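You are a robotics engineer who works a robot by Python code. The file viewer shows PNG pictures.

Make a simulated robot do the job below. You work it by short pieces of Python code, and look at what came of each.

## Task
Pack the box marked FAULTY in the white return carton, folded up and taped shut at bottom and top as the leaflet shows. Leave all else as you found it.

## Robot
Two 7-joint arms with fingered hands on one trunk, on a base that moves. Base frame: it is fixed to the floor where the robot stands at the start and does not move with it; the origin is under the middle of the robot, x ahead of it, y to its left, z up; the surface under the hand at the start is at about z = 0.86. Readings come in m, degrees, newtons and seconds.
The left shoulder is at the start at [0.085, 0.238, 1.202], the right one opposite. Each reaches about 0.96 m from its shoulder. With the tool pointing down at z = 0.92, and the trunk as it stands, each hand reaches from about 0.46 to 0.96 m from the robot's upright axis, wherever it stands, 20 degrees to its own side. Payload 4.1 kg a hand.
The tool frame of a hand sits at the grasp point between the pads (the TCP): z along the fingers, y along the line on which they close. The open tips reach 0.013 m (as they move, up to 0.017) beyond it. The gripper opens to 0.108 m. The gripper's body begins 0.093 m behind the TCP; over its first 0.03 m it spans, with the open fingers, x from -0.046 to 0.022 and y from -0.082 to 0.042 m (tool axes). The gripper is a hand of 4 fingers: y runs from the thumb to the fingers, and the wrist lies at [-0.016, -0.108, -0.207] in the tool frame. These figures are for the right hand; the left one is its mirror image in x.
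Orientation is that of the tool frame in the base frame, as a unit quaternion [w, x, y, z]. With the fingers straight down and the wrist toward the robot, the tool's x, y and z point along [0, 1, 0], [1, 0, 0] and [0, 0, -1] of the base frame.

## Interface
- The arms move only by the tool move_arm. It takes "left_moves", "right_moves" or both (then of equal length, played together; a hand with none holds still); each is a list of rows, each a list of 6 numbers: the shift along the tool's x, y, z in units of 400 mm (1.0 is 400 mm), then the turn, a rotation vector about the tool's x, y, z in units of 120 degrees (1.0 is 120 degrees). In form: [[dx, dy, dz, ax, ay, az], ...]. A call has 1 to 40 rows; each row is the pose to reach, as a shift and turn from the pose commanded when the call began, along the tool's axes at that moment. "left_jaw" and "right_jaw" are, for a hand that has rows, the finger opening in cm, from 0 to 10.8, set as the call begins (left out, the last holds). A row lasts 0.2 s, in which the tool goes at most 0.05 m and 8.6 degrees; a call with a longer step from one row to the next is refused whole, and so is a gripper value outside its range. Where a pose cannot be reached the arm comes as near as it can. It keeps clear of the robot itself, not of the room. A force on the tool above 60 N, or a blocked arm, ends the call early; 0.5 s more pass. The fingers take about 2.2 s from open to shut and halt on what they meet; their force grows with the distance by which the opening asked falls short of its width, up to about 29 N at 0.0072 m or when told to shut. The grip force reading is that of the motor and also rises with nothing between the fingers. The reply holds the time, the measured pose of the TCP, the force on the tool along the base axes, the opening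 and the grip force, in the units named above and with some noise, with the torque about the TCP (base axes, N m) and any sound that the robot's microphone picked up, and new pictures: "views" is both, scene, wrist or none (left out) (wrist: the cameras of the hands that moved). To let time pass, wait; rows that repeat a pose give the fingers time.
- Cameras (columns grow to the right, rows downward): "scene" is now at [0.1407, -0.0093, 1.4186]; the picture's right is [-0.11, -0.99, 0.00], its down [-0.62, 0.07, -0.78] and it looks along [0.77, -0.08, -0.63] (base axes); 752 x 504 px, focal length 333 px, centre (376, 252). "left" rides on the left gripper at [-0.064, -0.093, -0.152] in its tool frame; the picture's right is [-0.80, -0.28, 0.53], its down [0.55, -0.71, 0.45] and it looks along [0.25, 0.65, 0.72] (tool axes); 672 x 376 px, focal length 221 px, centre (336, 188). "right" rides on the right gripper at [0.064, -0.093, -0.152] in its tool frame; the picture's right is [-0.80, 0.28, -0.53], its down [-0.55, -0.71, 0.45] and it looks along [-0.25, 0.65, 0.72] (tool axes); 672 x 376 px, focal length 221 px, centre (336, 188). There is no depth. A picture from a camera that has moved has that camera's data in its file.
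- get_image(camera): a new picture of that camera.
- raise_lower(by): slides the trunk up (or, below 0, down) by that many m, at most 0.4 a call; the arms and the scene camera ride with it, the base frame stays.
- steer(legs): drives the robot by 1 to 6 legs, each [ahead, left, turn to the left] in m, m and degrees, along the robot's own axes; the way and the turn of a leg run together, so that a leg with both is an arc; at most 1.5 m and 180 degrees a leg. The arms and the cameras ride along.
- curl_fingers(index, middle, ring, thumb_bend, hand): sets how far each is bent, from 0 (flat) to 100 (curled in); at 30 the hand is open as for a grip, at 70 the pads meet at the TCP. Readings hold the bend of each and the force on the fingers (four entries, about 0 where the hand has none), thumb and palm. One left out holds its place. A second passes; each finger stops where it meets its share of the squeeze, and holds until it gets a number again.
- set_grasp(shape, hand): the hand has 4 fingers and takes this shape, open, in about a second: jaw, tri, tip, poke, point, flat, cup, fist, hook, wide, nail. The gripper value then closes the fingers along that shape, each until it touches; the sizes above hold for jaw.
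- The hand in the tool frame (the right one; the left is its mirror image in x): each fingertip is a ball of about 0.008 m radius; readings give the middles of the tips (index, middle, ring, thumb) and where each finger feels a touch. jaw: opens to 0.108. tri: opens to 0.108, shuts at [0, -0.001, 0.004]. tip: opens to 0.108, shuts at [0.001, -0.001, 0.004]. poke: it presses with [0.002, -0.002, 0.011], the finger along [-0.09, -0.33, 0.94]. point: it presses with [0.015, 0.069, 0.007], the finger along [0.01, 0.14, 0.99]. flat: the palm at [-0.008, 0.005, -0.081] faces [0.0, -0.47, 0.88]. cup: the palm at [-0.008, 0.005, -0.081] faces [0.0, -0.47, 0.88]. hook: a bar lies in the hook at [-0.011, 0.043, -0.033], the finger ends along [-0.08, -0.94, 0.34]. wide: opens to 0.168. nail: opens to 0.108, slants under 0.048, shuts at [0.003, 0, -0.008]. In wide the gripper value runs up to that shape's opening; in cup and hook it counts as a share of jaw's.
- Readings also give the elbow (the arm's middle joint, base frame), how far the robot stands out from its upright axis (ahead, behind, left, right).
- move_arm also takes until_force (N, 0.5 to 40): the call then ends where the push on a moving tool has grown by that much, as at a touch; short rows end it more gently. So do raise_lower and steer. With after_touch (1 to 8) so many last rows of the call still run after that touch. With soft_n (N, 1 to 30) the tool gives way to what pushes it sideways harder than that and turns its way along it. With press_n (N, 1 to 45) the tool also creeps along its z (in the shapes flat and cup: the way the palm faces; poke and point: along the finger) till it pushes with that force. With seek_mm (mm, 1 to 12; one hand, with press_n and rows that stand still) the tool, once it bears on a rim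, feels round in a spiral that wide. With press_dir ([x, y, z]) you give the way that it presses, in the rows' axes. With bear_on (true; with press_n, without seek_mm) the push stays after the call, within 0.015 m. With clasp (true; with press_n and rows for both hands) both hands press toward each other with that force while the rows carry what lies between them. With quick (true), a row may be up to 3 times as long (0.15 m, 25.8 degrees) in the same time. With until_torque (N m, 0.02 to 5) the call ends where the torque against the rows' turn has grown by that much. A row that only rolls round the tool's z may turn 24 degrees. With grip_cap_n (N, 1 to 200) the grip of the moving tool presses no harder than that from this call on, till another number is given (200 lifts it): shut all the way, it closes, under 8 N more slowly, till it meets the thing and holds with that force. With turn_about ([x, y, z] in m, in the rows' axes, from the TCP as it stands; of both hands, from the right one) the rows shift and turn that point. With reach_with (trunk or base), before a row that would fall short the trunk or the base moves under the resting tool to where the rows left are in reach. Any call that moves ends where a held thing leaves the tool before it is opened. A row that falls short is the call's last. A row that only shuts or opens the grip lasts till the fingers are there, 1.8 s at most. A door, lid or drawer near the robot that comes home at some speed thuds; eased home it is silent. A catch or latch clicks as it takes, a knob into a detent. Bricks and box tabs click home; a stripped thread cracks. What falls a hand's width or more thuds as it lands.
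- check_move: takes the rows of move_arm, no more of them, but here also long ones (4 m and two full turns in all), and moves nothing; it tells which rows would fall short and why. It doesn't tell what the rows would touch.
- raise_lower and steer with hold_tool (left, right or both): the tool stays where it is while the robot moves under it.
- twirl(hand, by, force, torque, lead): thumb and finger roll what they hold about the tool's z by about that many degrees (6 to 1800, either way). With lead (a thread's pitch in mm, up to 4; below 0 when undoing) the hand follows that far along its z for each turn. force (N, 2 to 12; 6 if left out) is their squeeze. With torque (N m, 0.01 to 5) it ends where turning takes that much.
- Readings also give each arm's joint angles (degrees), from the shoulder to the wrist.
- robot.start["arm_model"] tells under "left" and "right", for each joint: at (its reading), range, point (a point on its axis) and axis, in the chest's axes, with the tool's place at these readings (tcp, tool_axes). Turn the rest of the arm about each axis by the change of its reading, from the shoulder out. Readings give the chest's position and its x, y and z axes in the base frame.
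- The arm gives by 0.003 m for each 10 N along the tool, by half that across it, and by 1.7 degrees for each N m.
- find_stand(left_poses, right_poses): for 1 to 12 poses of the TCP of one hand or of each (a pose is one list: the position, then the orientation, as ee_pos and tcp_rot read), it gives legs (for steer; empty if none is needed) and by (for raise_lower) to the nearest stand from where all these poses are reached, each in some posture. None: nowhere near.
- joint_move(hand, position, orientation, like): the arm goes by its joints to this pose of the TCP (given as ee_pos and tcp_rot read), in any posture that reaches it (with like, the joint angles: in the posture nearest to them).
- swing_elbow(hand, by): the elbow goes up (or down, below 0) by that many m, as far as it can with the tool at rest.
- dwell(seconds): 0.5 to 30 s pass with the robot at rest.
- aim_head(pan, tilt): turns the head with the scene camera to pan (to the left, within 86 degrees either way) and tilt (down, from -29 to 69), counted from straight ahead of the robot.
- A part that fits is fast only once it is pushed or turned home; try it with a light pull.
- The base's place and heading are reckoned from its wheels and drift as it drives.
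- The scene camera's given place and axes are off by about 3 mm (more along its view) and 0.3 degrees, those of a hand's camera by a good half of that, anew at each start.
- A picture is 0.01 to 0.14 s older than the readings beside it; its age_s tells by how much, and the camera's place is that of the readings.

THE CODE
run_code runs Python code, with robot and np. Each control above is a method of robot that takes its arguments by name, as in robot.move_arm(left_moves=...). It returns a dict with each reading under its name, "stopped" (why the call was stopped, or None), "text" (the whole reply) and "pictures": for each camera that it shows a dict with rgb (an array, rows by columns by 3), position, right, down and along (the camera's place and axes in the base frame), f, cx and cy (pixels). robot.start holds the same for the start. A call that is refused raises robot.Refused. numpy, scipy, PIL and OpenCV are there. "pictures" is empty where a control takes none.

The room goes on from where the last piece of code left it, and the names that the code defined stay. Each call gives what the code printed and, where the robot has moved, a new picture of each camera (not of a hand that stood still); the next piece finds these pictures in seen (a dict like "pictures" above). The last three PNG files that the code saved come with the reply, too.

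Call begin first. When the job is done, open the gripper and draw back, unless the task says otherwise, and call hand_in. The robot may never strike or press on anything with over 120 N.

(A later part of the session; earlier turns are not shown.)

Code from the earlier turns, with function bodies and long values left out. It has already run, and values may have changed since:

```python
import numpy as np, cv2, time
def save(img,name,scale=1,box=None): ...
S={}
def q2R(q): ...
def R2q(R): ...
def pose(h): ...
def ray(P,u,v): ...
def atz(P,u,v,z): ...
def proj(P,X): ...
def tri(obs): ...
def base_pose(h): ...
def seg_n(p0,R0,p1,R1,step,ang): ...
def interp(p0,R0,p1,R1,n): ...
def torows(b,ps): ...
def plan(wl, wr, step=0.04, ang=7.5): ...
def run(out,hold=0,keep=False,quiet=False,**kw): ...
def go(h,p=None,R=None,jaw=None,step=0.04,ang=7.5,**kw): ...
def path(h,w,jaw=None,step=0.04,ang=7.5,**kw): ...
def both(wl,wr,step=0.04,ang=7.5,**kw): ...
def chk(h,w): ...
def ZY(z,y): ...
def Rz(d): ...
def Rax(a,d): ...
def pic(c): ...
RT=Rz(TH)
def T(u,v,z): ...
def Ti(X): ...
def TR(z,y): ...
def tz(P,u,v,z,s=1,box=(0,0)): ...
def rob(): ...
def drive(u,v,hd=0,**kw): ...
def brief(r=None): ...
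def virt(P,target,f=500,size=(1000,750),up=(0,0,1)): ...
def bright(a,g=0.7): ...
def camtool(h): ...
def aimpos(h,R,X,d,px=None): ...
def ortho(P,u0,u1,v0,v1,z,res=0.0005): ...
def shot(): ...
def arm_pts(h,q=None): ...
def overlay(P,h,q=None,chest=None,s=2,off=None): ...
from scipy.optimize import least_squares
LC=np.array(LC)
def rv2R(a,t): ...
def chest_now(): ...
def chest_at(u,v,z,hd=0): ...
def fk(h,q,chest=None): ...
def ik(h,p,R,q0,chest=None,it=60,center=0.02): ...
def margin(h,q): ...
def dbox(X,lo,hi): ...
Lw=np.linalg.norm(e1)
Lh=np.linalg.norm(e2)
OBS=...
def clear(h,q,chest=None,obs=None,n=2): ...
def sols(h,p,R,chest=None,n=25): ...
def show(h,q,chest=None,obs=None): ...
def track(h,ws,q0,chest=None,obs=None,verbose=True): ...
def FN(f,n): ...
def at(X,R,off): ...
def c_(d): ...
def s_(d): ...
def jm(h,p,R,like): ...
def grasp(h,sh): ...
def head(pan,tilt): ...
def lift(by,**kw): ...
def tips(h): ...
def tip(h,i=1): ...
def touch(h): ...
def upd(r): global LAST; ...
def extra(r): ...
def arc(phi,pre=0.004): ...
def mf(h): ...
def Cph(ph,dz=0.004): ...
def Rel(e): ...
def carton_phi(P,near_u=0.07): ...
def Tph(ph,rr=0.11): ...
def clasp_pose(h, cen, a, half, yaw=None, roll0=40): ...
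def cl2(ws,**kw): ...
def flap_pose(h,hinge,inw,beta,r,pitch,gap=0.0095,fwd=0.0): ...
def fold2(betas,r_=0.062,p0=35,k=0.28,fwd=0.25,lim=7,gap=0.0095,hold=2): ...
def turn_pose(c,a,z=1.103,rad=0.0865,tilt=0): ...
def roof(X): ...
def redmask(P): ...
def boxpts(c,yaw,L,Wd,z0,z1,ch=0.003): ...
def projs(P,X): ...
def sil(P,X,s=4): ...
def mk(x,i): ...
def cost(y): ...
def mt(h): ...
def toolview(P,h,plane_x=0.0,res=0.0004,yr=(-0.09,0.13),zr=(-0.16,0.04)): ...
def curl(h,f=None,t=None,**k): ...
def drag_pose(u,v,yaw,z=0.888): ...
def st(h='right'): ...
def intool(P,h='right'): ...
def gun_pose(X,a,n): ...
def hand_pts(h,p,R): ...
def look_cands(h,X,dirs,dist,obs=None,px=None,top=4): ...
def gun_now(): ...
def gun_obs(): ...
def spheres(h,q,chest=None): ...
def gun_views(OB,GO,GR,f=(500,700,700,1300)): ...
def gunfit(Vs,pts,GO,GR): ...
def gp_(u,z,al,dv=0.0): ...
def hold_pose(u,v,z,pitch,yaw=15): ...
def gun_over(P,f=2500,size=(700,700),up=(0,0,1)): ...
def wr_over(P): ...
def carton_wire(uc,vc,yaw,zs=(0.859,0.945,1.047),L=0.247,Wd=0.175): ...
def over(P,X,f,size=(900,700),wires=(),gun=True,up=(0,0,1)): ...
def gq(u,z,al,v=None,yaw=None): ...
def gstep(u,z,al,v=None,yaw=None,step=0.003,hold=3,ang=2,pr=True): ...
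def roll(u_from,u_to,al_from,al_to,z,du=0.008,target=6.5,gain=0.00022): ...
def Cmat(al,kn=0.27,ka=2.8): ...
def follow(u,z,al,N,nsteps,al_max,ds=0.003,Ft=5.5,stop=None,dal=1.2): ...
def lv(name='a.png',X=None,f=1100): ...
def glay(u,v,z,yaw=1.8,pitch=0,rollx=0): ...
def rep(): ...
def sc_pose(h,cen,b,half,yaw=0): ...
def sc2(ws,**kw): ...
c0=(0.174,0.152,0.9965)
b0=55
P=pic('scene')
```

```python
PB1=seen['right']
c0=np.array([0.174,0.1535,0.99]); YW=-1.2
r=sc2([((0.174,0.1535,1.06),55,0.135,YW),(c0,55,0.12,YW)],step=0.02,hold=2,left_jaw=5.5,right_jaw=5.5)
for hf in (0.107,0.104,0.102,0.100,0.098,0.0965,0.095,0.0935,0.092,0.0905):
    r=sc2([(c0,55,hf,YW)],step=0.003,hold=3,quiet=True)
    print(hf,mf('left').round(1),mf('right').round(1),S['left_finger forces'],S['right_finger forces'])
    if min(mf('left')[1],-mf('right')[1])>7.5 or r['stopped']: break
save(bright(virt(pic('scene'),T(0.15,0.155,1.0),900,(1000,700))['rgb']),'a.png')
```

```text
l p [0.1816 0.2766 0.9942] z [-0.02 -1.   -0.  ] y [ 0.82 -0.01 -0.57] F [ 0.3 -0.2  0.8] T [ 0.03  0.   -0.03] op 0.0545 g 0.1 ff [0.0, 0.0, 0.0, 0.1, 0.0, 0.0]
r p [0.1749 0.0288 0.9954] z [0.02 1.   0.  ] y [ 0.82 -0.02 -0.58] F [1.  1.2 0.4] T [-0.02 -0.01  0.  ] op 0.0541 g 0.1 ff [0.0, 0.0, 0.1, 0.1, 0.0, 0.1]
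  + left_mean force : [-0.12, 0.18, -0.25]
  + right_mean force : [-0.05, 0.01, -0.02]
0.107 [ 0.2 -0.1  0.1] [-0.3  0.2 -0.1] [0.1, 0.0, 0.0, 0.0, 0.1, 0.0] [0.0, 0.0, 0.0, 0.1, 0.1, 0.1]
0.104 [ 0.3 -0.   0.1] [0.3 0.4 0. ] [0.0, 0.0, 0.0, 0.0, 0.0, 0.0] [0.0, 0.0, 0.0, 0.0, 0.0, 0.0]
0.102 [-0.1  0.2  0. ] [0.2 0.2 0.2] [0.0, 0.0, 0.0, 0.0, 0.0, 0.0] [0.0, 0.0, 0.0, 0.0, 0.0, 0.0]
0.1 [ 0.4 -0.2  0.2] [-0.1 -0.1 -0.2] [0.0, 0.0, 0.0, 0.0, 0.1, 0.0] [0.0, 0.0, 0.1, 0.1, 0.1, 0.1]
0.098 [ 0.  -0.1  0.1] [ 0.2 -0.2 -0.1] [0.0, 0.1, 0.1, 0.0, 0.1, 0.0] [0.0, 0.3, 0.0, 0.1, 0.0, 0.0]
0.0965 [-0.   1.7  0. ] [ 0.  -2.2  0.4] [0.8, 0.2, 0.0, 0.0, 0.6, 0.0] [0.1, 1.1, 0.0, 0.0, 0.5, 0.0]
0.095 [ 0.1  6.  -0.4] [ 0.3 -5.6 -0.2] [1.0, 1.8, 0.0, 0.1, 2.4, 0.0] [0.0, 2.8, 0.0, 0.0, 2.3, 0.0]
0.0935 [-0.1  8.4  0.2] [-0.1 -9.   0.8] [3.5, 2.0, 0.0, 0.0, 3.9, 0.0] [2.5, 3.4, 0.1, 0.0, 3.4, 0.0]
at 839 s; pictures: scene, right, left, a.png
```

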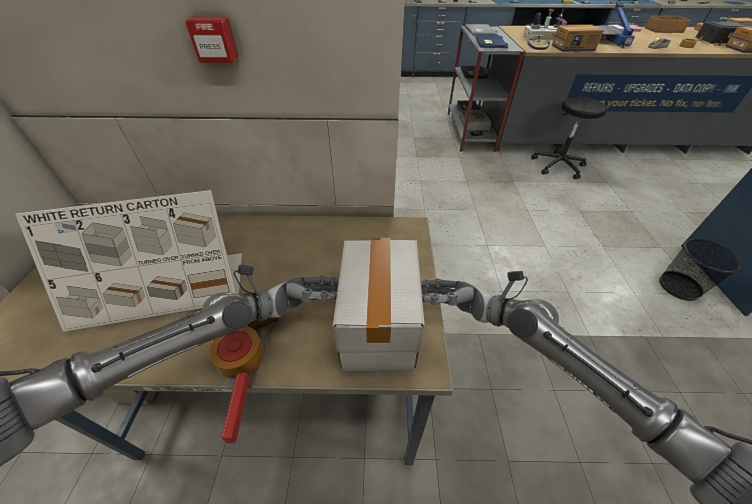

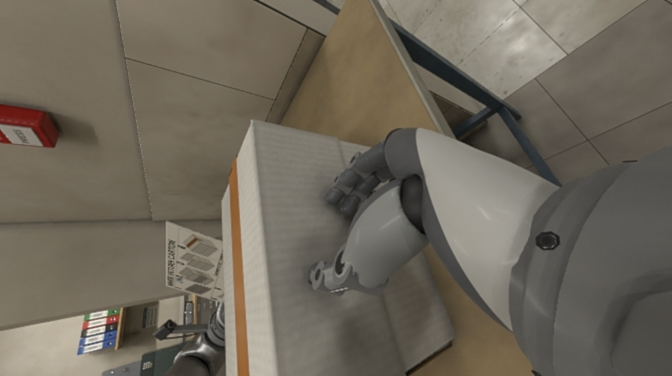

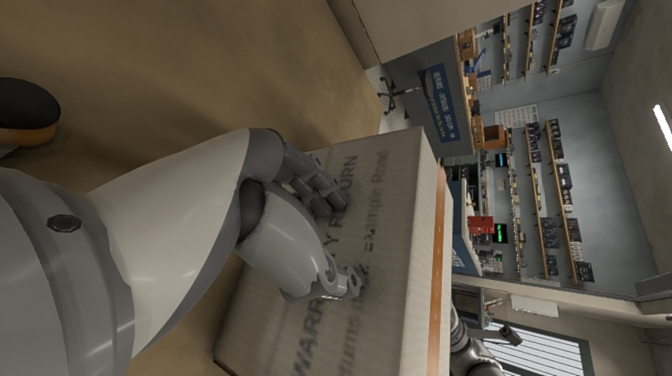

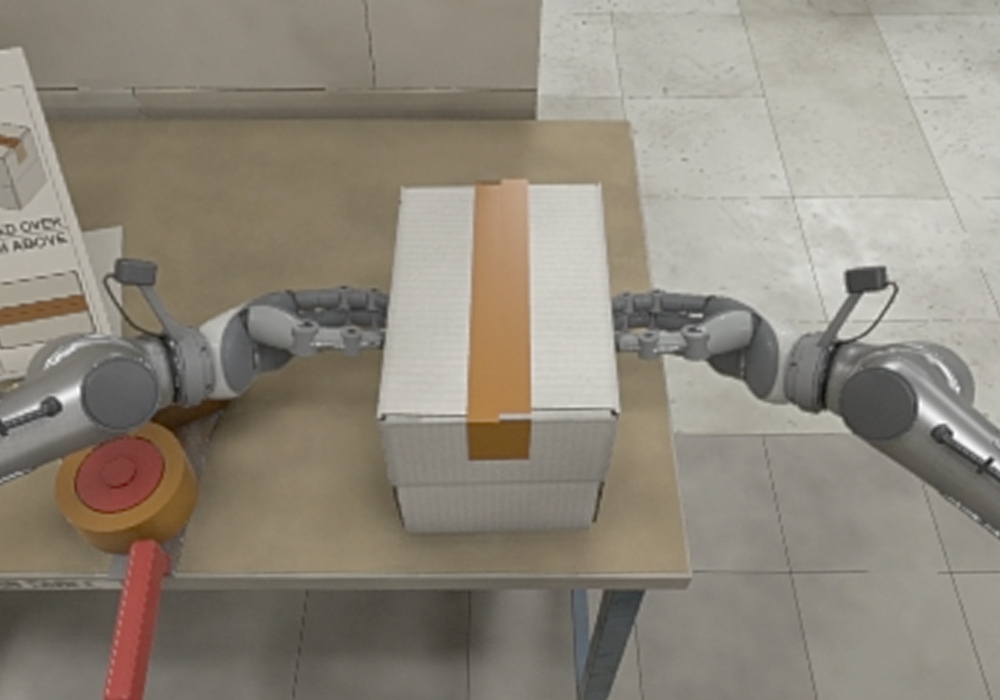

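```python
def sq(): return (mf('left')[1]-mf('right')[1])/2
def cstep(c,b,yaw,step=0.008,ang=3,tgt=10):
    global HF
    r=sc2([(c,b,HF,yaw)],step=step,ang=ang,hold=3,quiet=True)
    print(np.round(c,3),b,round(HF,4),'sq %.1f'%sq(),'net',(mf('left')+mf('right')).round(1),S['left_finger forces'][:5],S['right_finger forces'][:5],r['stopped'] or '',r.get('heard') or '')
    if abs(sq()-tgt)>2: HF+=float(np.clip((sq()-tgt)/2600,-0.001,0.001))
    return r
HF=0.093
cstep(c0,55,YW)
cstep((0.174,0.1535,1.01),55,YW,step=0.004)
cstep((0.174,0.1535,1.07),55,YW)
for b in (40,25,10,-5,-20,-35):
    r=cstep((0.18,0.1535,1.07),b,YW)
    if r['stopped'] or sq()<4: break
r=cstep((0.19,0.1535,1.01),-35,YW)
P=pic('scene'); save(bright(virt(P,T(0.15,0.155,1.0),900,(1000,700))['rgb']),'a.png')
```

```text
[0.174 0.154 0.99 ] 55 0.093 sq 9.5 net [-0.4  0.2 -0.8] [0.1, 4.3, 0.0, 0.0, 5.3] [0.6, 4.9, 0.0, 0.1, 4.0]  
[0.174 0.154 1.01 ] 55 0.093 sq 9.1 net [ 0.2 -0.2 -0.8] [0.0, 5.2, 0.0, 0.0, 3.9] [0.1, 5.9, 0.0, 0.1, 3.2]  
[0.174 0.154 1.07 ] 55 0.093 sq 12.2 net [ 0.2  0.2 -0.5] [0.0, 6.1, 0.1, 0.0, 6.1] [0.0, 7.3, 0.0, 0.0, 5.0]  
[0.18  0.154 1.07 ] 40 0.0938 sq 8.7 net [ 0.   0.2 -1.2] [0.1, 3.6, 0.0, 0.0, 6.0] [0.2, 2.5, 0.0, 0.1, 6.9]  
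[0.18  0.154 1.07 ] 25 0.0938 sq 9.7 net [-0.  -0.6 -1.2] [0.0, 4.4, 0.0, 0.0, 5.7] [0.0, 2.9, 0.0, 0.0, 7.1]  
[0.18  0.154 1.07 ] 10 0.0938 sq 9.1 net [ 0.1  0.  -1.7] [0.0, 5.9, 0.1, 0.1, 3.7] [0.1, 5.2, 0.0, 0.0, 4.5]  
[0.18  0.154 1.07 ] -5 0.0938 sq 9.2 net [ 0.2 -0.4 -1.6] [0.0, 6.1, 0.0, 0.0, 2.9] [1.5, 4.1, 0.0, 0.0, 3.5]  
[0.18  0.154 1.07 ] -20 0.0938 sq 8.6 net [-0.1 -0.4 -1.1] [0.0, 5.1, 0.0, 0.1, 3.4] [0.0, 4.8, 0.1, 0.1, 3.7]  
[0.18  0.154 1.07 ] -35 0.0938 sq 8.8 net [ 0.3  0.4 -1.1] [1.9, 3.0, 0.1, 0.1, 4.2] [4.5, 0.4, 0.0, 0.1, 4.2]  
[0.19  0.154 1.01 ] -35 0.0938 sq 7.9 net [ 0.1 -0.1 -1.2] [0.0, 6.8, 0.0, 0.1, 1.3] [1.6, 3.9, 0.0, 0.0, 2.6]
at 859 s; pictures: scene, right, left, a.png
```

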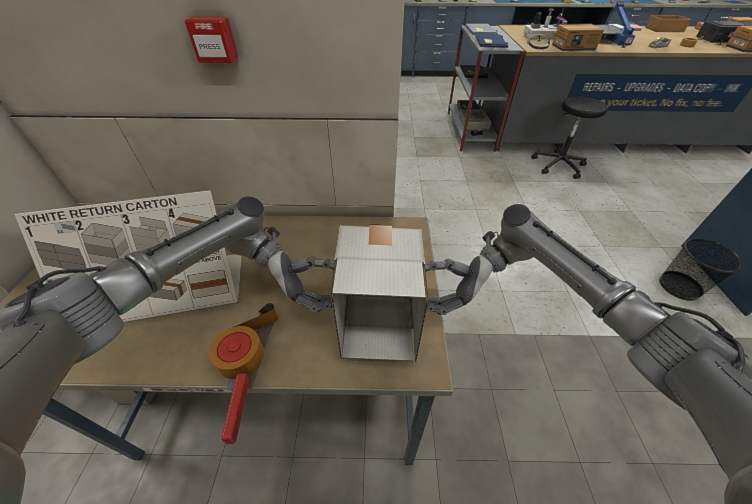

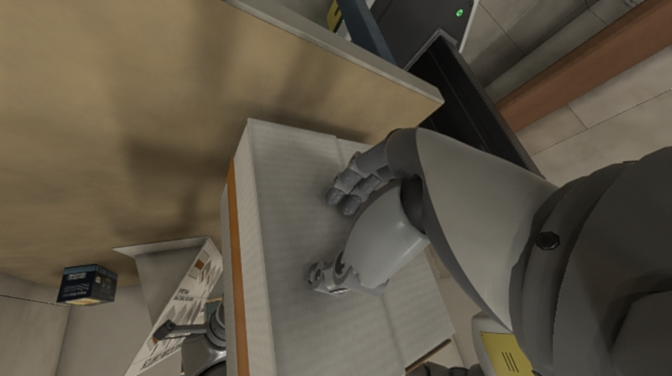

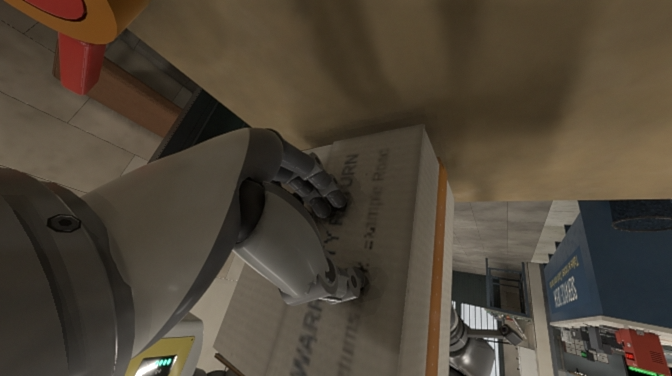

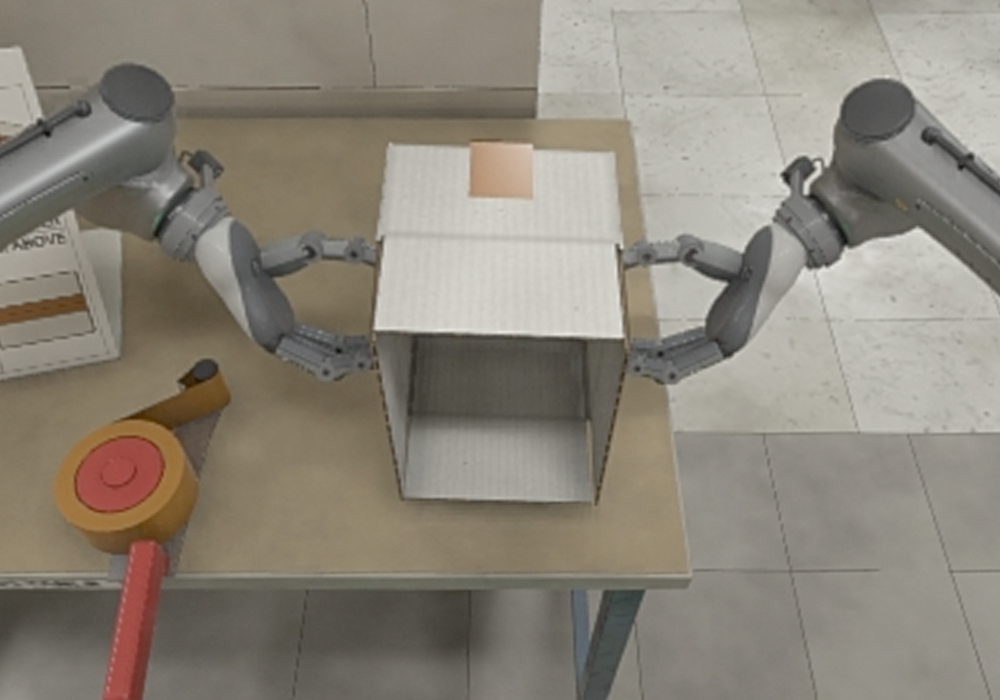

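```python
PB2=seen['right']
for z_ in (0.992,0.988,0.986,0.984,0.9825,0.981,0.9795):
    r=cstep((0.19,0.1535,z_),-35,YW,step=0.004,tgt=8)
    if (mf('left')+mf('right'))[2]>0.6: break
cz=z_
r=sc2([((0.19,0.1535,cz),-35,0.100,YW)],step=0.001,hold=2,quiet=True)
r=sc2([((0.19,0.1535,cz),-35,0.125,YW)],step=0.006,hold=1,quiet=True)
r=sc2([((0.18,0.1535,0.99),55,0.125,YW)],step=0.01,ang=6,hold=2)
P=pic('scene'); save(ortho(P,-0.05,0.4,-0.05,0.35,0.859+0.247,0.0005),'a.png')
save(virt(seen['right'],T(0.5,0.8,0.9),900,(900,700)),'b.png')
```

```text
[0.19  0.154 0.992] -35 0.093 sq 9.3 net [ 0.3 -0.1 -1.5] [2.2, 4.5, 0.0, 0.1, 2.1] [0.5, 6.5, 0.0, 0.1, 1.8]  
[0.19  0.154 0.988] -35 0.093 sq 9.7 net [ 0.2 -0.3 -1. ] [0.0, 7.2, 0.0, 0.0, 3.4] [2.2, 1.8, 0.0, 0.1, 6.1]  
[0.19  0.154 0.986] -35 0.093 sq 9.7 net [1.  0.3 2.4] [0.6, 7.4, 0.0, 0.0, 1.5] [6.2, 1.6, 0.0, 0.1, 0.9]  
l p [0.187  0.2825 0.9959] z [-0.02 -1.    0.  ] y [ 0.82 -0.01 -0.57] F [-0.3 -0.7 -0.2] T [-0.01 -0.   -0.02] op 0.0548 g 0.1 ff [0.0, 0.0, 0.0, 0.0, 0.0, 0.1]
r p [0.1809 0.0238 0.9953] z [ 0.02  1.   -0.01] y [ 0.82 -0.02 -0.57] F [ 0.2 -0.6  1. ] T [0.01 0.02 0.  ] op 0.0545 g 0.0 ff [0.0, 0.0, 0.1, 0.0, 0.1, 0.0]
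  + left_mean force : [0.14, -0.47, 0.0]
  + right_mean force : [-0.07, -0.01, 0.08]
at 871 s; pictures: scene, right, left, a.png, b.png
```

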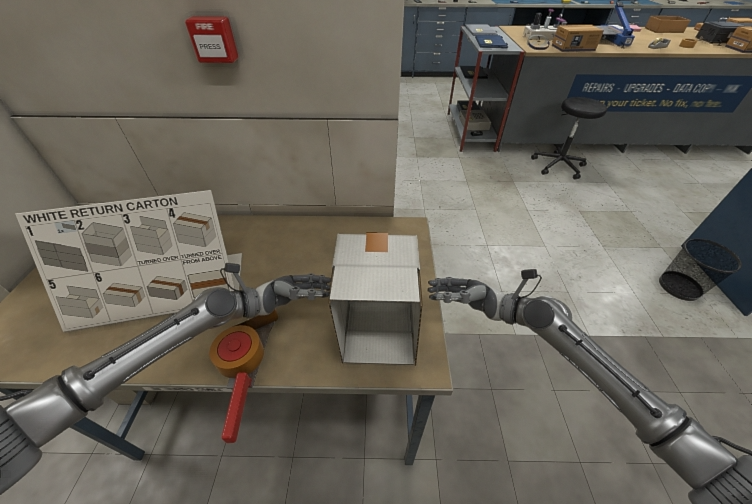

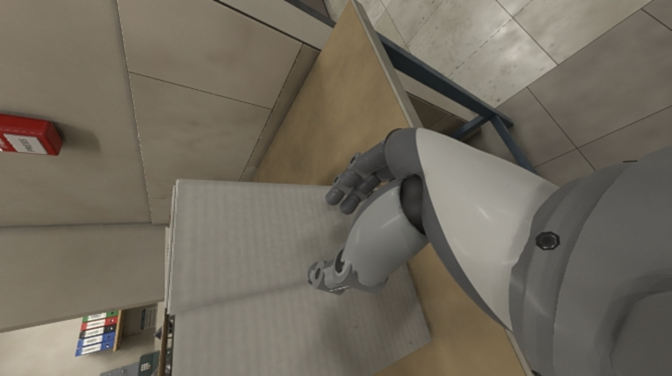

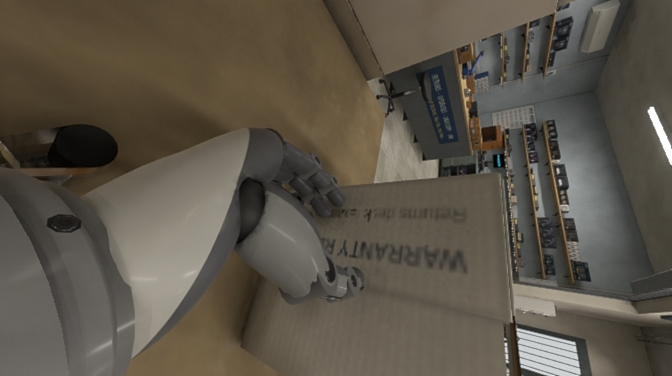

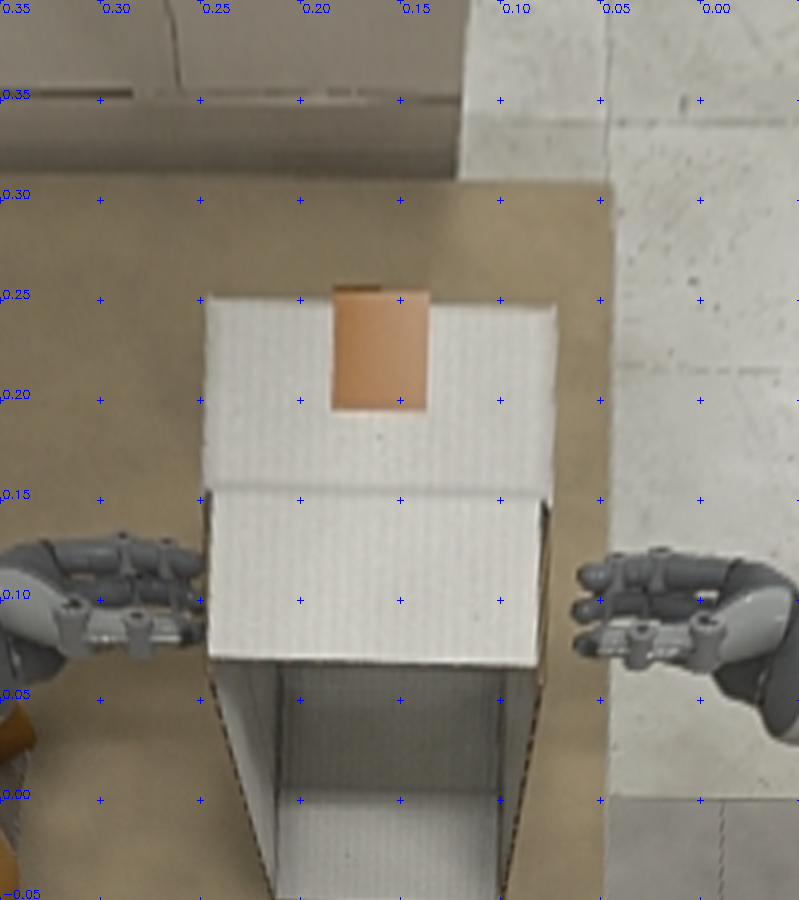

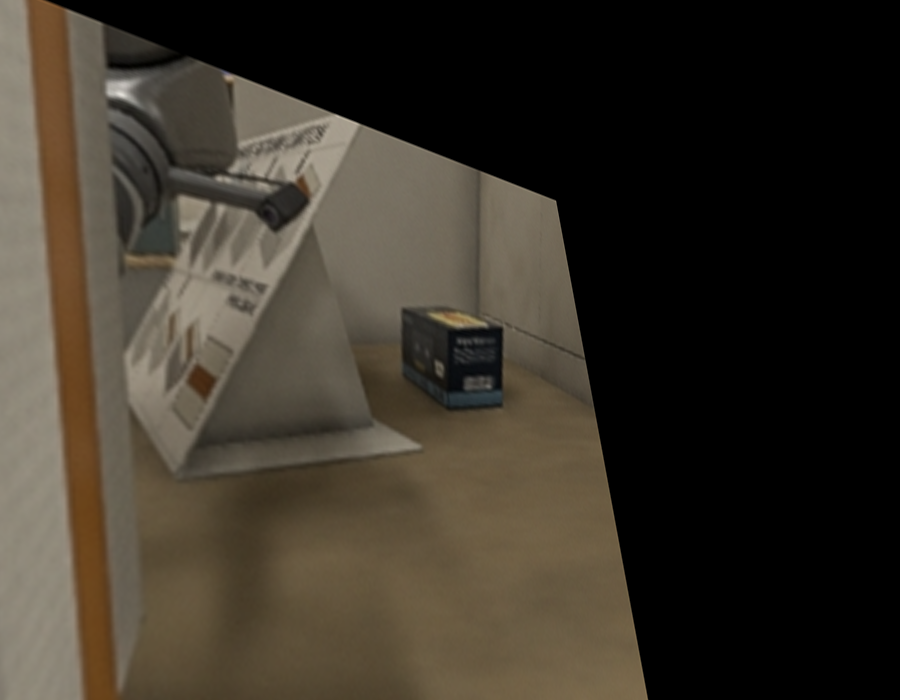

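```python
PB3=seen['right']
c0=np.array([0.185,0.155,0.9825])
r=sc2([(c0,55,0.112,YW)],step=0.008,hold=6,left_jaw=4.5,right_jaw=4.5,quiet=True)
for hf in (0.104,0.101,0.099,0.097,0.0955,0.094,0.093,0.092,0.091):
    r=sc2([(c0,55,hf,YW)],step=0.002,hold=3,quiet=True)
    print(hf,mf('left').round(1),mf('right').round(1),S['left_finger forces'],S['right_finger forces'])
    if sq()>8 or r['stopped']: break
HF=hf
cstep((0.185,0.155,1.0),55,YW,step=0.004)
cstep((0.18,0.155,1.06),55,YW)
if sq()>5:
  for b in (40,25,10,-5,-20,-35):
    r=cstep((0.18,0.155,1.06),b,YW if b>10 else 0)
    if r['stopped'] or sq()<4: break
  r=cstep((0.172,0.155,0.955),-35,0)
P=pic('scene'); save(bright(virt(P,T(0.15,0.155,0.95),900,(1000,700))['rgb']),'a.png')
```

```text
0.104 [ 0.1  0.1 -0.3] [-0.3  0.4 -0.1] [0.1, 0.0, 0.0, 0.0, 0.1, 0.0] [0.0, 0.1, 0.1, 0.0, 0.0, 0.1]
0.101 [-0.2 -0.2 -0.4] [ 0.  -0.4  0. ] [0.1, 0.0, 0.0, 0.1, 0.1, 0.1] [0.1, 0.1, 0.0, 0.0, 0.0, 0.1]
0.099 [-0.   0.7 -0.1] [-0.  -0.1  0.2] [0.0, 0.1, 0.1, 0.0, 0.5, 0.1] [0.1, 0.0, 0.0, 0.0, 0.0, 0.1]
0.097 [-0.2  2.7 -0. ] [ 0.  -2.5 -0.1] [0.8, 0.0, 0.0, 0.0, 1.9, 0.0] [0.0, 2.7, 0.0, 0.0, 0.0, 0.0]
0.0955 [-1.2  6.6  0.5] [-0.1 -7.   0.4] [0.3, 0.1, 0.0, 0.0, 6.3, 0.1] [0.1, 6.0, 0.0, 0.0, 1.3, 0.1]
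0.094 [-0.7  7.6  0.8] [ 0.4 -8.   1. ] [2.9, 0.0, 0.1, 0.1, 3.9, 0.0] [0.0, 8.1, 0.0, 0.0, 0.0, 0.1]
0.093 [ 0.2 10.3  0.5] [  0.  -10.7   1.5] [3.6, 0.1, 0.0, 0.1, 7.2, 0.0] [0.1, 8.0, 0.1, 0.1, 2.6, 0.0]
[0.185 0.155 1.   ] 55 0.093 sq 10.6 net [ 0.  -0.1 -0.8] [4.2, 0.7, 0.0, 0.1, 4.6] [0.0, 8.9, 0.0, 0.1, 0.8]  
[0.18  0.155 1.06 ] 55 0.093 sq 11.8 net [-0.3 -0.  -1. ] [8.5, 0.1, 0.0, 0.0, 3.4] [0.0, 8.8, 0.0, 0.1, 3.2]  
[0.18  0.155 1.06 ] 40 0.093 sq 11.6 net [-0.3 -0.2 -1.5] [2.2, 1.5, 0.1, 0.0, 6.6] [1.2, 2.8, 0.0, 0.0, 6.6]  
[0.18  0.155 1.06 ] 25 0.093 sq 11.1 net [ 0.1  0.3 -1. ] [5.4, 0.9, 0.0, 0.1, 4.7] [0.8, 5.3, 0.0, 0.0, 4.7]  
[0.18  0.155 1.06 ] 10 0.093 sq 10.6 net [-0.2 -0.1 -1.2] [3.9, 1.0, 0.1, 0.0, 5.2] [7.2, 1.5, 0.1, 0.0, 1.3]  
[0.18  0.155 1.06 ] -5 0.093 sq 10.7 net [-0.4 -0.2 -0.8] [3.2, 2.5, 0.0, 0.0, 5.0] [4.9, 0.0, 0.0, 0.1, 5.9]  
[0.18  0.155 1.06 ] -20 0.093 sq 11.2 net [-0.1 -0.1 -0.5] [4.2, 2.7, 0.0, 0.0, 4.1] [5.9, 0.5, 0.0, 0.0, 4.7]  
[0.18  0.155 1.06 ] -35 0.093 sq 10.6 net [-0.3  0.5 -1.6] [3.5, 2.8, 0.0, 0.1, 4.6] [7.0, 0.1, 0.0, 0.0, 3.7]  
[0.172 0.155 0.955] -35 0.093 sq 9.0 net [ 0.1 -0.6 -0.8] [4.7, 2.1, 0.0, 0.0, 1.9] [5.7, 1.6, 0.0, 0.0, 1.4]
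at 902 s; pictures: scene, right, left, a.png
```

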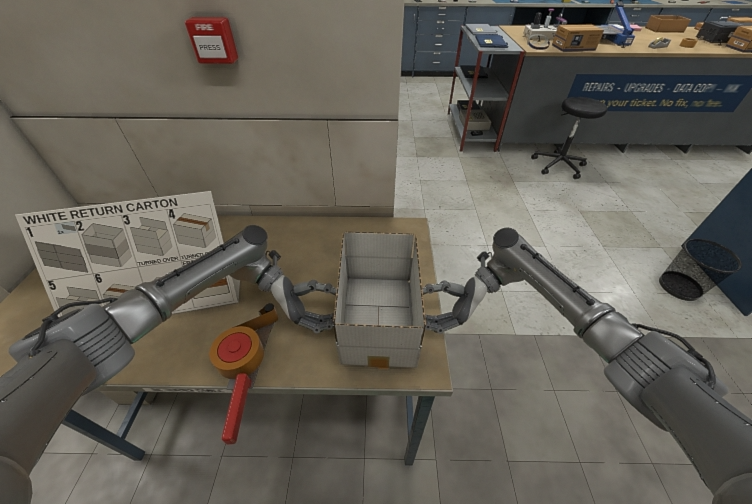

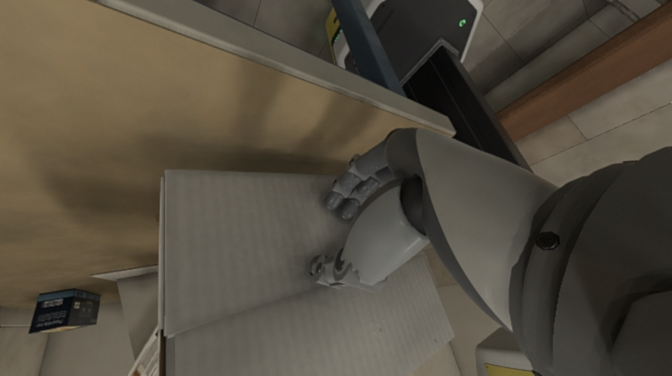

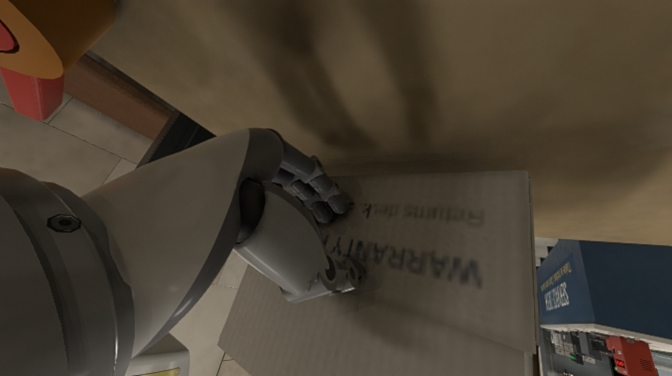

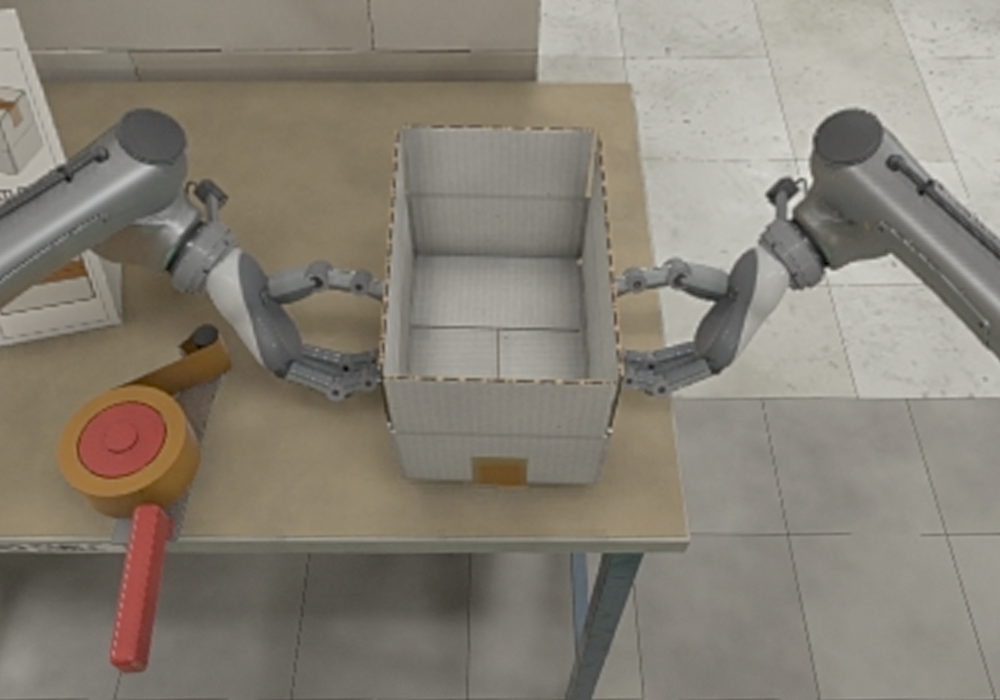

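```python
PB4=seen['right']
for z_ in (0.936,0.932,0.930,0.928,0.9265,0.925,0.9235,0.922):
    r=cstep((0.172,0.155,z_),-35,0,step=0.004,tgt=9)
    if (mf('left')+mf('right'))[2]>0.6: break
cz=z_
r=sc2([((0.172,0.155,cz),-35,0.100,0)],step=0.001,hold=2,quiet=True)
r=sc2([((0.172,0.155,cz+0.01),-35,0.125,0)],step=0.006,hold=1,quiet=True)
r=sc2([((0.15,0.155,1.05),10,0.14,0),((0.10,0.155,1.16),45,0.15,0)],step=0.02,ang=6,hold=2)
P=pic('scene'); save(ortho(P,-0.05,0.4,-0.05,0.35,1.047,0.0005),'a.png')
ims=[bright(virt(Q,T(0.52,0.8,0.9),1800,(600,500))['rgb']) for Q in (PB1,PB2,PB3,PB4)]
save(np.vstack([np.hstack(ims[:2]),np.hstack(ims[2:])]),'b.png')
for Q in (PB1,PB2,PB3,PB4): print(Ti(Q['position']))
```

```text
[0.172 0.155 0.936] -35 0.093 sq 10.4 net [ 0.   0.4 -0.8] [3.8, 2.1, 0.0, 0.0, 4.4] [4.5, 0.0, 0.0, 0.1, 5.6]  
[0.172 0.155 0.932] -35 0.093 sq 10.2 net [ 0.2 -0.1  0.4] [3.3, 2.3, 0.0, 0.0, 4.1] [4.9, 0.1, 0.0, 0.0, 5.0]  
[0.172 0.155 0.93 ] -35 0.093 sq 10.1 net [ 1.  -0.   0.7] [5.0, 1.4, 0.0, 0.0, 3.5] [7.6, 0.0, 0.1, 0.1, 2.4]  
l p [0.1058 0.3086 1.1616] z [ 0. -1.  0.] y [ 0.71  0.   -0.71] F [0.4 0.6 0. ] T [-0.01 -0.   -0.01] op 0.0464 g 0.0 ff [0.1, 0.0, 0.1, 0.0, 0.1, 0.0]
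r p [0.1039 0.0007 1.1642] z [0. 1. 0.] y [ 0.7  -0.   -0.71] F [ 0.1  0.5 -0.8] T [-0.01 -0.01  0.01] op 0.0439 g 0.0 ff [0.0, 0.0, 0.1, 0.0, 0.0, 0.0]
  + left_mean force : [-0.01, -0.14, 0.21]
  + right_mean force : [0.16, -0.18, -0.03]
  off left [ 0.0012 -0.001  -0.0026] 0.2
[ 0.1391 -0.2152  1.2302]
[ 0.2969 -0.1012  1.0447]
[ 0.1369 -0.1255  1.1008]
[ 0.2818 -0.098   0.9887]
at 914 s; pictures: scene, right, left, a.png, b.png
```

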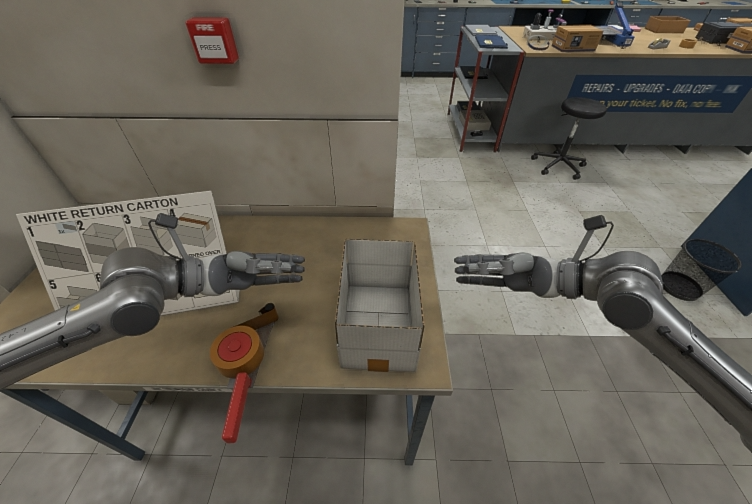

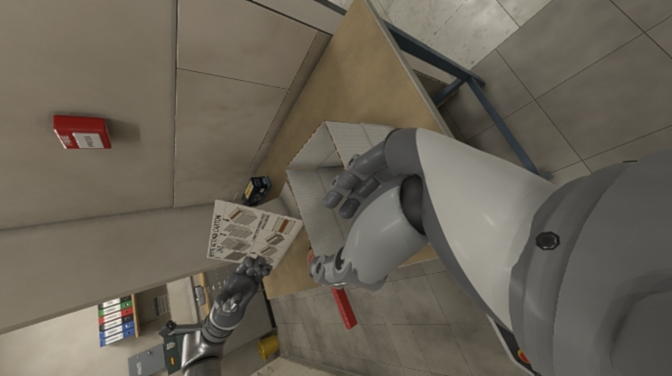

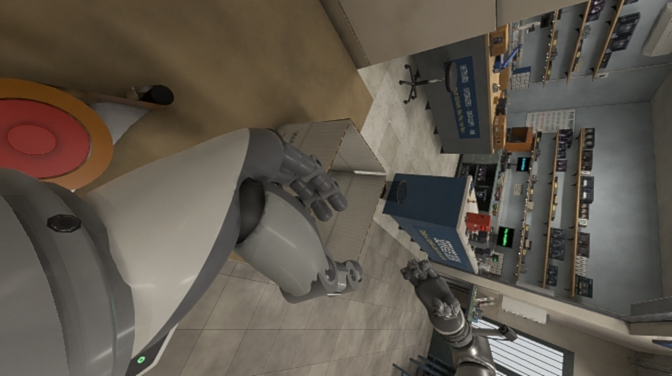

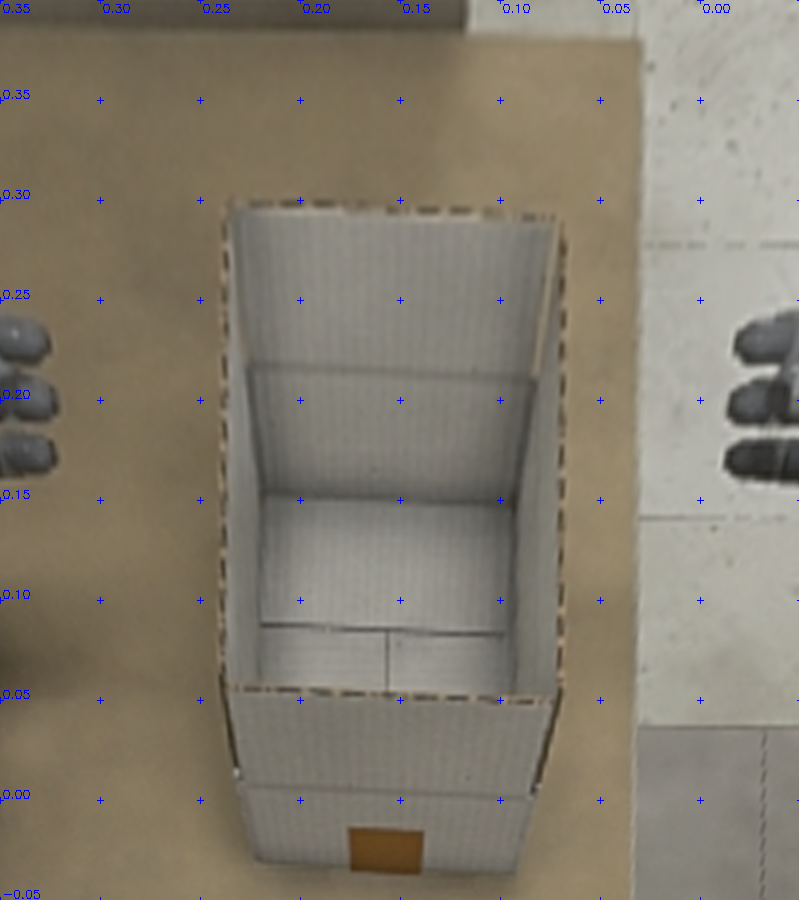

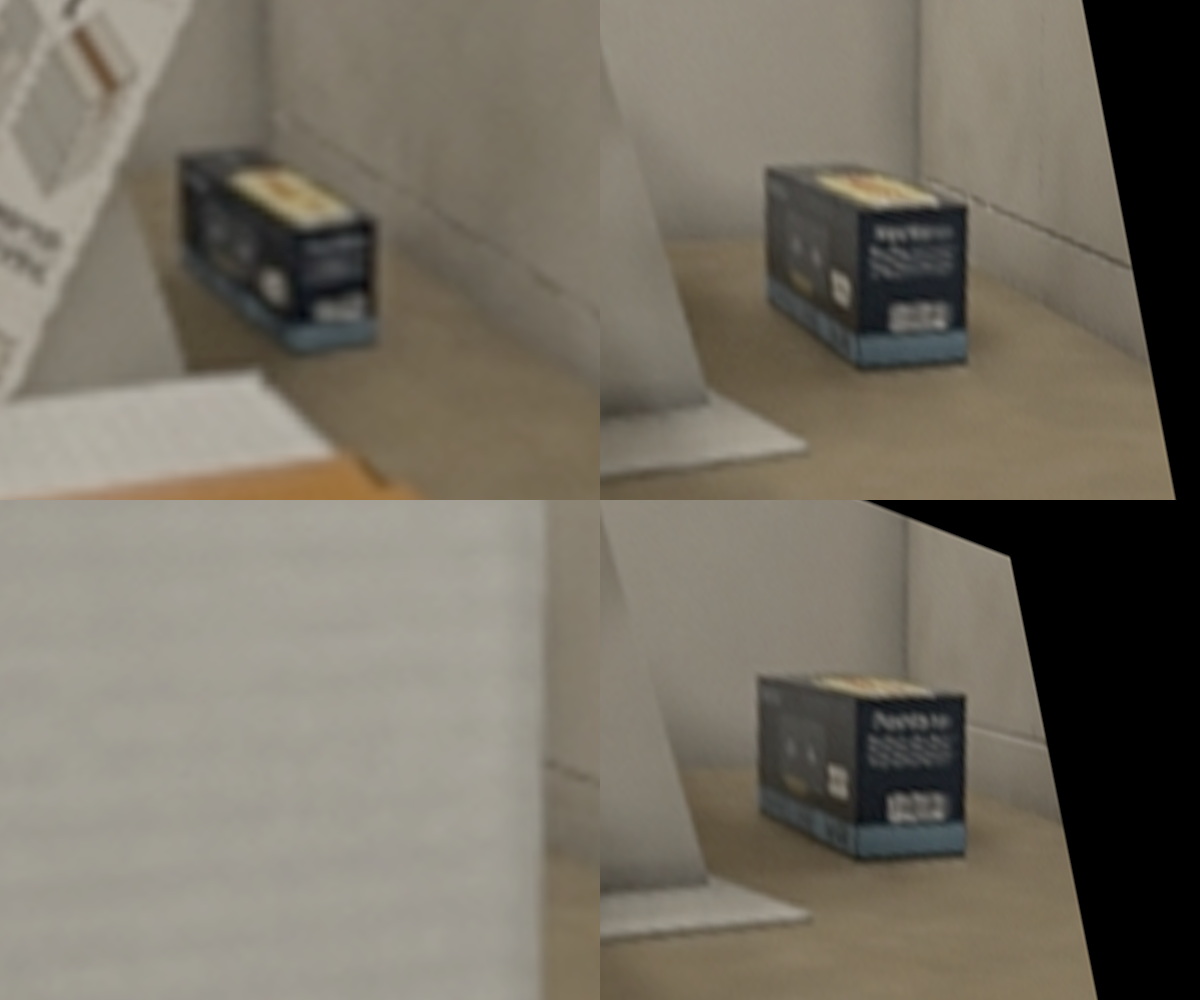

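```python
def boxc(x):
    u_,v_,yw,L,W,H=x; Q=Rz(yw); d={}
    for n_,(i,j) in dict(NL=(-1,-1),NR=(1,-1),FL=(-1,1),FR=(1,1)).items():
        c=np.array([u_,v_,0])+Q@np.array([i*W/2,j*L/2,0])
        d['b'+n_]=T(c[0],c[1],0.859); d['t'+n_]=T(c[0],c[1],0.859+H)
    return d
Vs=[virt(Q,T(0.52,0.8,0.9),1800,(600,500)) for Q in (PB1,PB2,PB4)]
obsb=[(0,'bNL',292,353),(0,'bNR',377,345),(0,'tNL',296,231),(0,'tNR',377,218),(0,'tFL',180,155),(0,'tFR',262,148),(0,'bFL',184,265),
(1,'bNL',260,368),(1,'bNR',367,363),(1,'tNL',260,209),(1,'tNR',367,206),(1,'tFL',165,168),(1,'tFR',255,165),(1,'bFL',168,303),
(2,'bNL',258,360),(2,'bNR',365,356),(2,'tNL',258,197),(2,'tNR',366,195),(2,'tFL',156,176),(2,'bFL',160,312)]
def resb(x):
    d=boxc(x); return np.concatenate([projs(Vs[i],d[k][None])[0]+0.5-[a,b] for i,k,a,b in obsb])
s=least_squares(resb,[0.52,0.8,0,0.15,0.06,0.08]); print(s.x.round(4),s.fun.round(0))
```

```text
[0.5016 0.8124 3.3218 0.1887 0.0545 0.0763] [ -6.   9.  -8.   5. -11.   7.  -6.   9.  -7.   9. -13.   8.  -9.   8.   0.  -4.   1.  -6.  -0.  -4.   2.  -5.   3.  -4.   6.  -4.   2.  -7.   5.  -5.   7.
  -6.   5.  -4.   6.  -4.   9.  -3.   6.  -5.]
at 914 s; pictures: none, as the robot has not moved
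```

```python
print(LC if not hasattr(LC,'round') else LC.round(3),Lw,Lh)
def pick_pose(h,X,yaw,tau,lean=0):
    # yaw: direction of tool y (0 = +u); tau: wrist brought over the grasp; lean about tool y
    R=RT@Rz(yaw)@Rax([0,1,0],tau)@ZY([0,0,-1],[1,0,0])@Rax([0,1,0],lean); m=1 if h=='right' else -1
    return at(X,R,[-0.006*m,0,0.004])
print((RT.T@pick_pose('right',(0.5,0.81,0.915),0,12)[1]).round(2))
for h,vb in (('right',0.95),('right',0.8),('left',0.55),('left',0.7)):
  for ub in (-0.30,-0.22):
    ch=chest_at(ub,vb,1.425)
    for tau in (0,12,20):
        best=None
        for q_ in sols(h,*pick_pose(h,(0.50,0.81,0.915),3,tau),ch,n=10):
            cl=[c for c in clear(h,q_,ch,n=6) if c[2]!='table']
            sc=min(cl[0][0],0.06)*500+min(margin(h,q_).min(),25)
            if best is None or sc>best[0]: best=(sc,q_,cl[:2])
        print(h,ub,vb,tau,None if best is None else (best[1].round(0),margin(h,best[1]).min().round(0),best[2]))
```

```text
[[0.146 0.952 0.86 ]
 [0.244 0.542 0.86 ]
 [0.371 0.571 1.133]
 [0.283 0.983 1.129]] 0.42155675795584807 0.30287428125111093
[[ 0.    0.98 -0.21]
 [ 1.    0.    0.  ]
 [ 0.   -0.21 -0.98]]
right -0.3 0.95 0 (array([  58.,   22.,  -57.,   35., -133.,   38., -152.]), np.float64(20.0), [(-0.0, 'fore', 'leaflet'), (0.055, 'finger', 'wall')])
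right -0.3 0.95 12 (array([ 63.,   0., -18.,  13.,  18., -47.,  17.]), np.float64(11.0), [(0.008, 'fore', 'leaflet'), (0.047, 'finger', 'wall')])
right -0.3 0.95 20 None
right -0.22 0.95 0 (array([  45.,   29.,  -47.,   66., -150.,   53., -140.]), np.float64(14.0), [(-0.001, 'fore', 'leaflet'), (0.055, 'finger', 'wall')])
right -0.22 0.95 12 (array([  60.,   30.,  -72.,   50., -120.,   49., -143.]), np.float64(29.0), [(0.037, 'fore', 'leaflet'), (0.047, 'finger', 'wall')])
right -0.22 0.95 20 (array([ 53.,  23., -63.,  61.,  48., -64.,  46.]), np.float64(46.0), [(-0.003, 'fore', 'leaflet'), (0.042, 'finger', 'wall')])
right -0.3 0.8 0 (array([  60.,   -6.,   18.,   20.,  160.,   39., -165.]), np.float64(4.0), [(-0.013, 'fore', 'leaflet'), (0.055, 'finger', 'wall')])
right -0.3 0.8 12 None
right -0.3 0.8 20 None
right -0.22 0.8 0 (array([  67.,   16.,  -83.,   51., -138.,   47., -113.]), np.float64(26.0), [(0.007, 'wrist', 'leaflet'), (0.055, 'finger', 'wall')])
right -0.22 0.8 12 (array([  63.,   10.,  -65.,   36., -130.,   53., -140.]), np.float64(32.0), [(0.035, 'fore', 'leaflet'), (0.047, 'finger', 'wall')])
right -0.22 0.8 20 (array([ 65.,   7., -79.,  44.,  58., -58.,  55.]), np.float64(30.0), [(0.007, 'fore', 'leaflet'), (0.042, 'finger', 'wall')])
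left -0.3 0.55 0 (array([  72.,   31., -123.,   35.,  -70.,   16., -150.]), np.float64(22.0), [(0.011, 'wrist', 'leaflet'), (0.055, 'finger', 'wall')])
left -0.3 0.55 12 (array([ 54.,  14., -29.,  30.,  29., -54.,  21.]), np.float64(28.0), [(-0.005, 'fore', 'leaflet'), (0.047, 'finger', 'wall')])
left -0.3 0.55 20 None
left -0.22 0.55 0 (array([ 27.,  15., -18.,  74.,   6., -61.,  27.]), np.float64(38.0), [(-0.046, 'fore', 'leaflet'), (0.055, 'finger', 'wall')])
left -0.22 0.55 12 (array([ 62.,  43., -95.,  74.,  52., -42.,  70.]), np.float64(52.0), [(-0.006, 'fore', 'leaflet'), (0.047, 'finger', 'wall')])
left -0.22 0.55 20 (array([  65.,   36.,  -91.,   40.,  -88.,   45., -158.]), np.float64(14.0), [(0.042, 'finger', 'wall'), (0.074, 'fore', 'leaflet')])
left -0.3 0.7 0 (array([  62.,   18.,  -64.,   32., -135.,   40., -138.]), np.float64(29.0), [(0.01, 'wrist', 'leaflet'), (0.055, 'finger', 'wall')])
left -0.3 0.7 12 (array([  72.,   10., -108.,   32.,   85.,  -38.,   52.]), np.float64(30.0), [(-0.01, 'fore', 'leaflet'), (0.047, 'finger', 'wall')])
left -0.3 0.7 20 None
left -0.22 0.7 0 (array([ 54.,  30., -84.,  75.,  23., -55.,  87.]), np.float64(53.0), [(-0.037, 'fore', 'leaflet'), (0.055, 'finger', 'wall')])
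left -0.22 0.7 12 (array([  78.,   23., -117.,   47.,  -88.,   33., -126.]), np.float64(30.0), [(0.047, 'finger', 'wall'), (0.054, 'wrist', 'leaflet')])
left -0.22 0.7 20 (array([  54.,   17.,  -40.,   40., -140.,   65., -152.]), np.float64(20.0), [(0.031, 'fore', 'leaflet'), (0.042, 'finger', 'wall')])
at 914 s; pictures: none, as the robot has not moved
```

```python
import time
t0=time.time()
print(Ti(fk('left',np.array(S['left_joint angles']),chest_at(0,0,1.425))[2][1]))
for (ub,vb,hd) in ((-0.33,0.65,-40),(-0.30,0.55,-40),(-0.30,0.75,-55)):
    ch=chest_at(ub,vb,1.425,hd)
    for tau in (8,16):
        L_=[]
        for q_ in sols('left',*pick_pose('left',(0.50,0.81,0.915),3,tau),ch,n=22):
            cl=[c for c in clear('left',q_,ch,n=6) if c[2]!='table' and c[1] not in('finger','tip')]
            L_.append((min(cl[0][0],0.06)*500+min(margin('left',q_).min(),25),q_,cl[:2]))
        L_.sort(key=lambda t:-t[0]); print(ub,vb,hd,tau)
        for b in L_[:3]: print('   ',b[1].round(0),margin('left',b[1]).min().round(0),Ti(fk('left',b[1],ch)[2][3]).round(2),b[2])
print(time.time()-t0)
```

```text
[0.0726 0.2389 1.4267]
-0.33 0.65 -40 8
    [  20.   70.  -39.   62. -120.   43. -134.] 38.0 [0.18 0.98 1.3 ] [(0.039, 'wrist', 'leaflet'), (0.149, 'elbow', 'lwall')]
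    [  70.   71. -147.   74.    3.   -9.  162.] 0.0 [0.26 0.88 1.43] [(0.041, 'wrist', 'leaflet'), (0.228, 'wrist', 'alarm')]
    [  72.   69. -147.   63.  -56.    3. -137.] 0.0 [0.26 0.86 1.43] [(0.039, 'wrist', 'leaflet'), (0.238, 'wrist', 'alarm')]
-0.33 0.65 -40 16
    [  36.   73.  -69.   53.  -92.   38. -145.] 27.0 [0.22 0.95 1.34] [(0.072, 'wrist', 'leaflet'), (0.183, 'elbow', 'lwall')]
    [  56.   73. -114.   55.  -61.   23. -151.] 21.0 [0.24 0.91 1.39] [(0.073, 'wrist', 'leaflet'), (0.216, 'wrist', 'alarm')]
    [  20.   65.  -30.   54. -115.   52. -149.] 23.0 [0.19 0.96 1.28] [(0.055, 'fore', 'leaflet'), (0.167, 'elbow', 'lwall')]
-0.3 0.55 -40 8
    [  38.   85.  -92.   65.  -91.   16. -133.] 39.0 [0.23 0.89 1.4 ] [(0.039, 'wrist', 'leaflet'), (0.238, 'elbow', 'lwall')]
    [  22.   84.  -66.   65. -100.   24. -135.] 37.0 [0.21 0.92 1.37] [(0.039, 'wrist', 'leaflet'), (0.213, 'elbow', 'lwall')]
    [   8.   79.  -40.   65. -109.   32. -140.] 32.0 [0.19 0.94 1.34] [(0.039, 'wrist', 'leaflet'), (0.194, 'elbow', 'lwall')]
-0.3 0.55 -40 16
    [  11.   76.  -39.   57.  -97.   40. -155.] 17.0 [0.19 0.92 1.32] [(0.071, 'fore', 'leaflet'), (0.208, 'elbow', 'lwall')]
    [  35.   83.  -87.   58.  -68.   24. -158.] 14.0 [0.23 0.89 1.38] [(0.074, 'wrist', 'leaflet'), (0.215, 'wrist', 'alarm')]
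    [ 54.  23. 108.  61. -46. -63. -42.] 39.0 [0.23 0.58 1.24] [(0.028, 'fore', 'leaflet'), (0.161, 'wrist', 'alarm')]
-0.3 0.75 -55 8
    [  24.   87.  -69.   77. -121.   33.  -97.] 43.0 [0.29 0.98 1.4 ] [(0.037, 'wrist', 'leaflet'), (0.153, 'elbow', 'lwall')]
    [  -5.   75.  -19.   77. -130.   48. -116.] 34.0 [0.24 1.03 1.31] [(0.037, 'wrist', 'leaflet'), (0.097, 'elbow', 'lwall')]
    [ -10.   57.   10.   79. -143.   62. -133.] 21.0 [0.18 1.04 1.22] [(0.018, 'fore', 'leaflet'), (0.094, 'elbow', 'lwall')]
-0.3 0.75 -55 16
    [  28.   86.  -76.   69.  -96.   31. -120.] 52.0 [0.29 0.97 1.4 ] [(0.069, 'wrist', 'leaflet'), (0.163, 'elbow', 'lwall')]
    [  -0.   75.  -23.   69. -115.   49. -128.] 44.0 [0.25 1.02 1.32] [(0.07, 'wrist', 'leaflet'), (0.112, 'elbow', 'lwall')]
    [  61.   83. -130.   69.  -71.   13. -125.] 17.0 [0.32 0.9  1.44] [(0.07, 'wrist', 'leaflet'), (0.22, 'wrist', 'alarm')]
1.6930718421936035
at 914 s; pictures: none, as the robot has not moved
```

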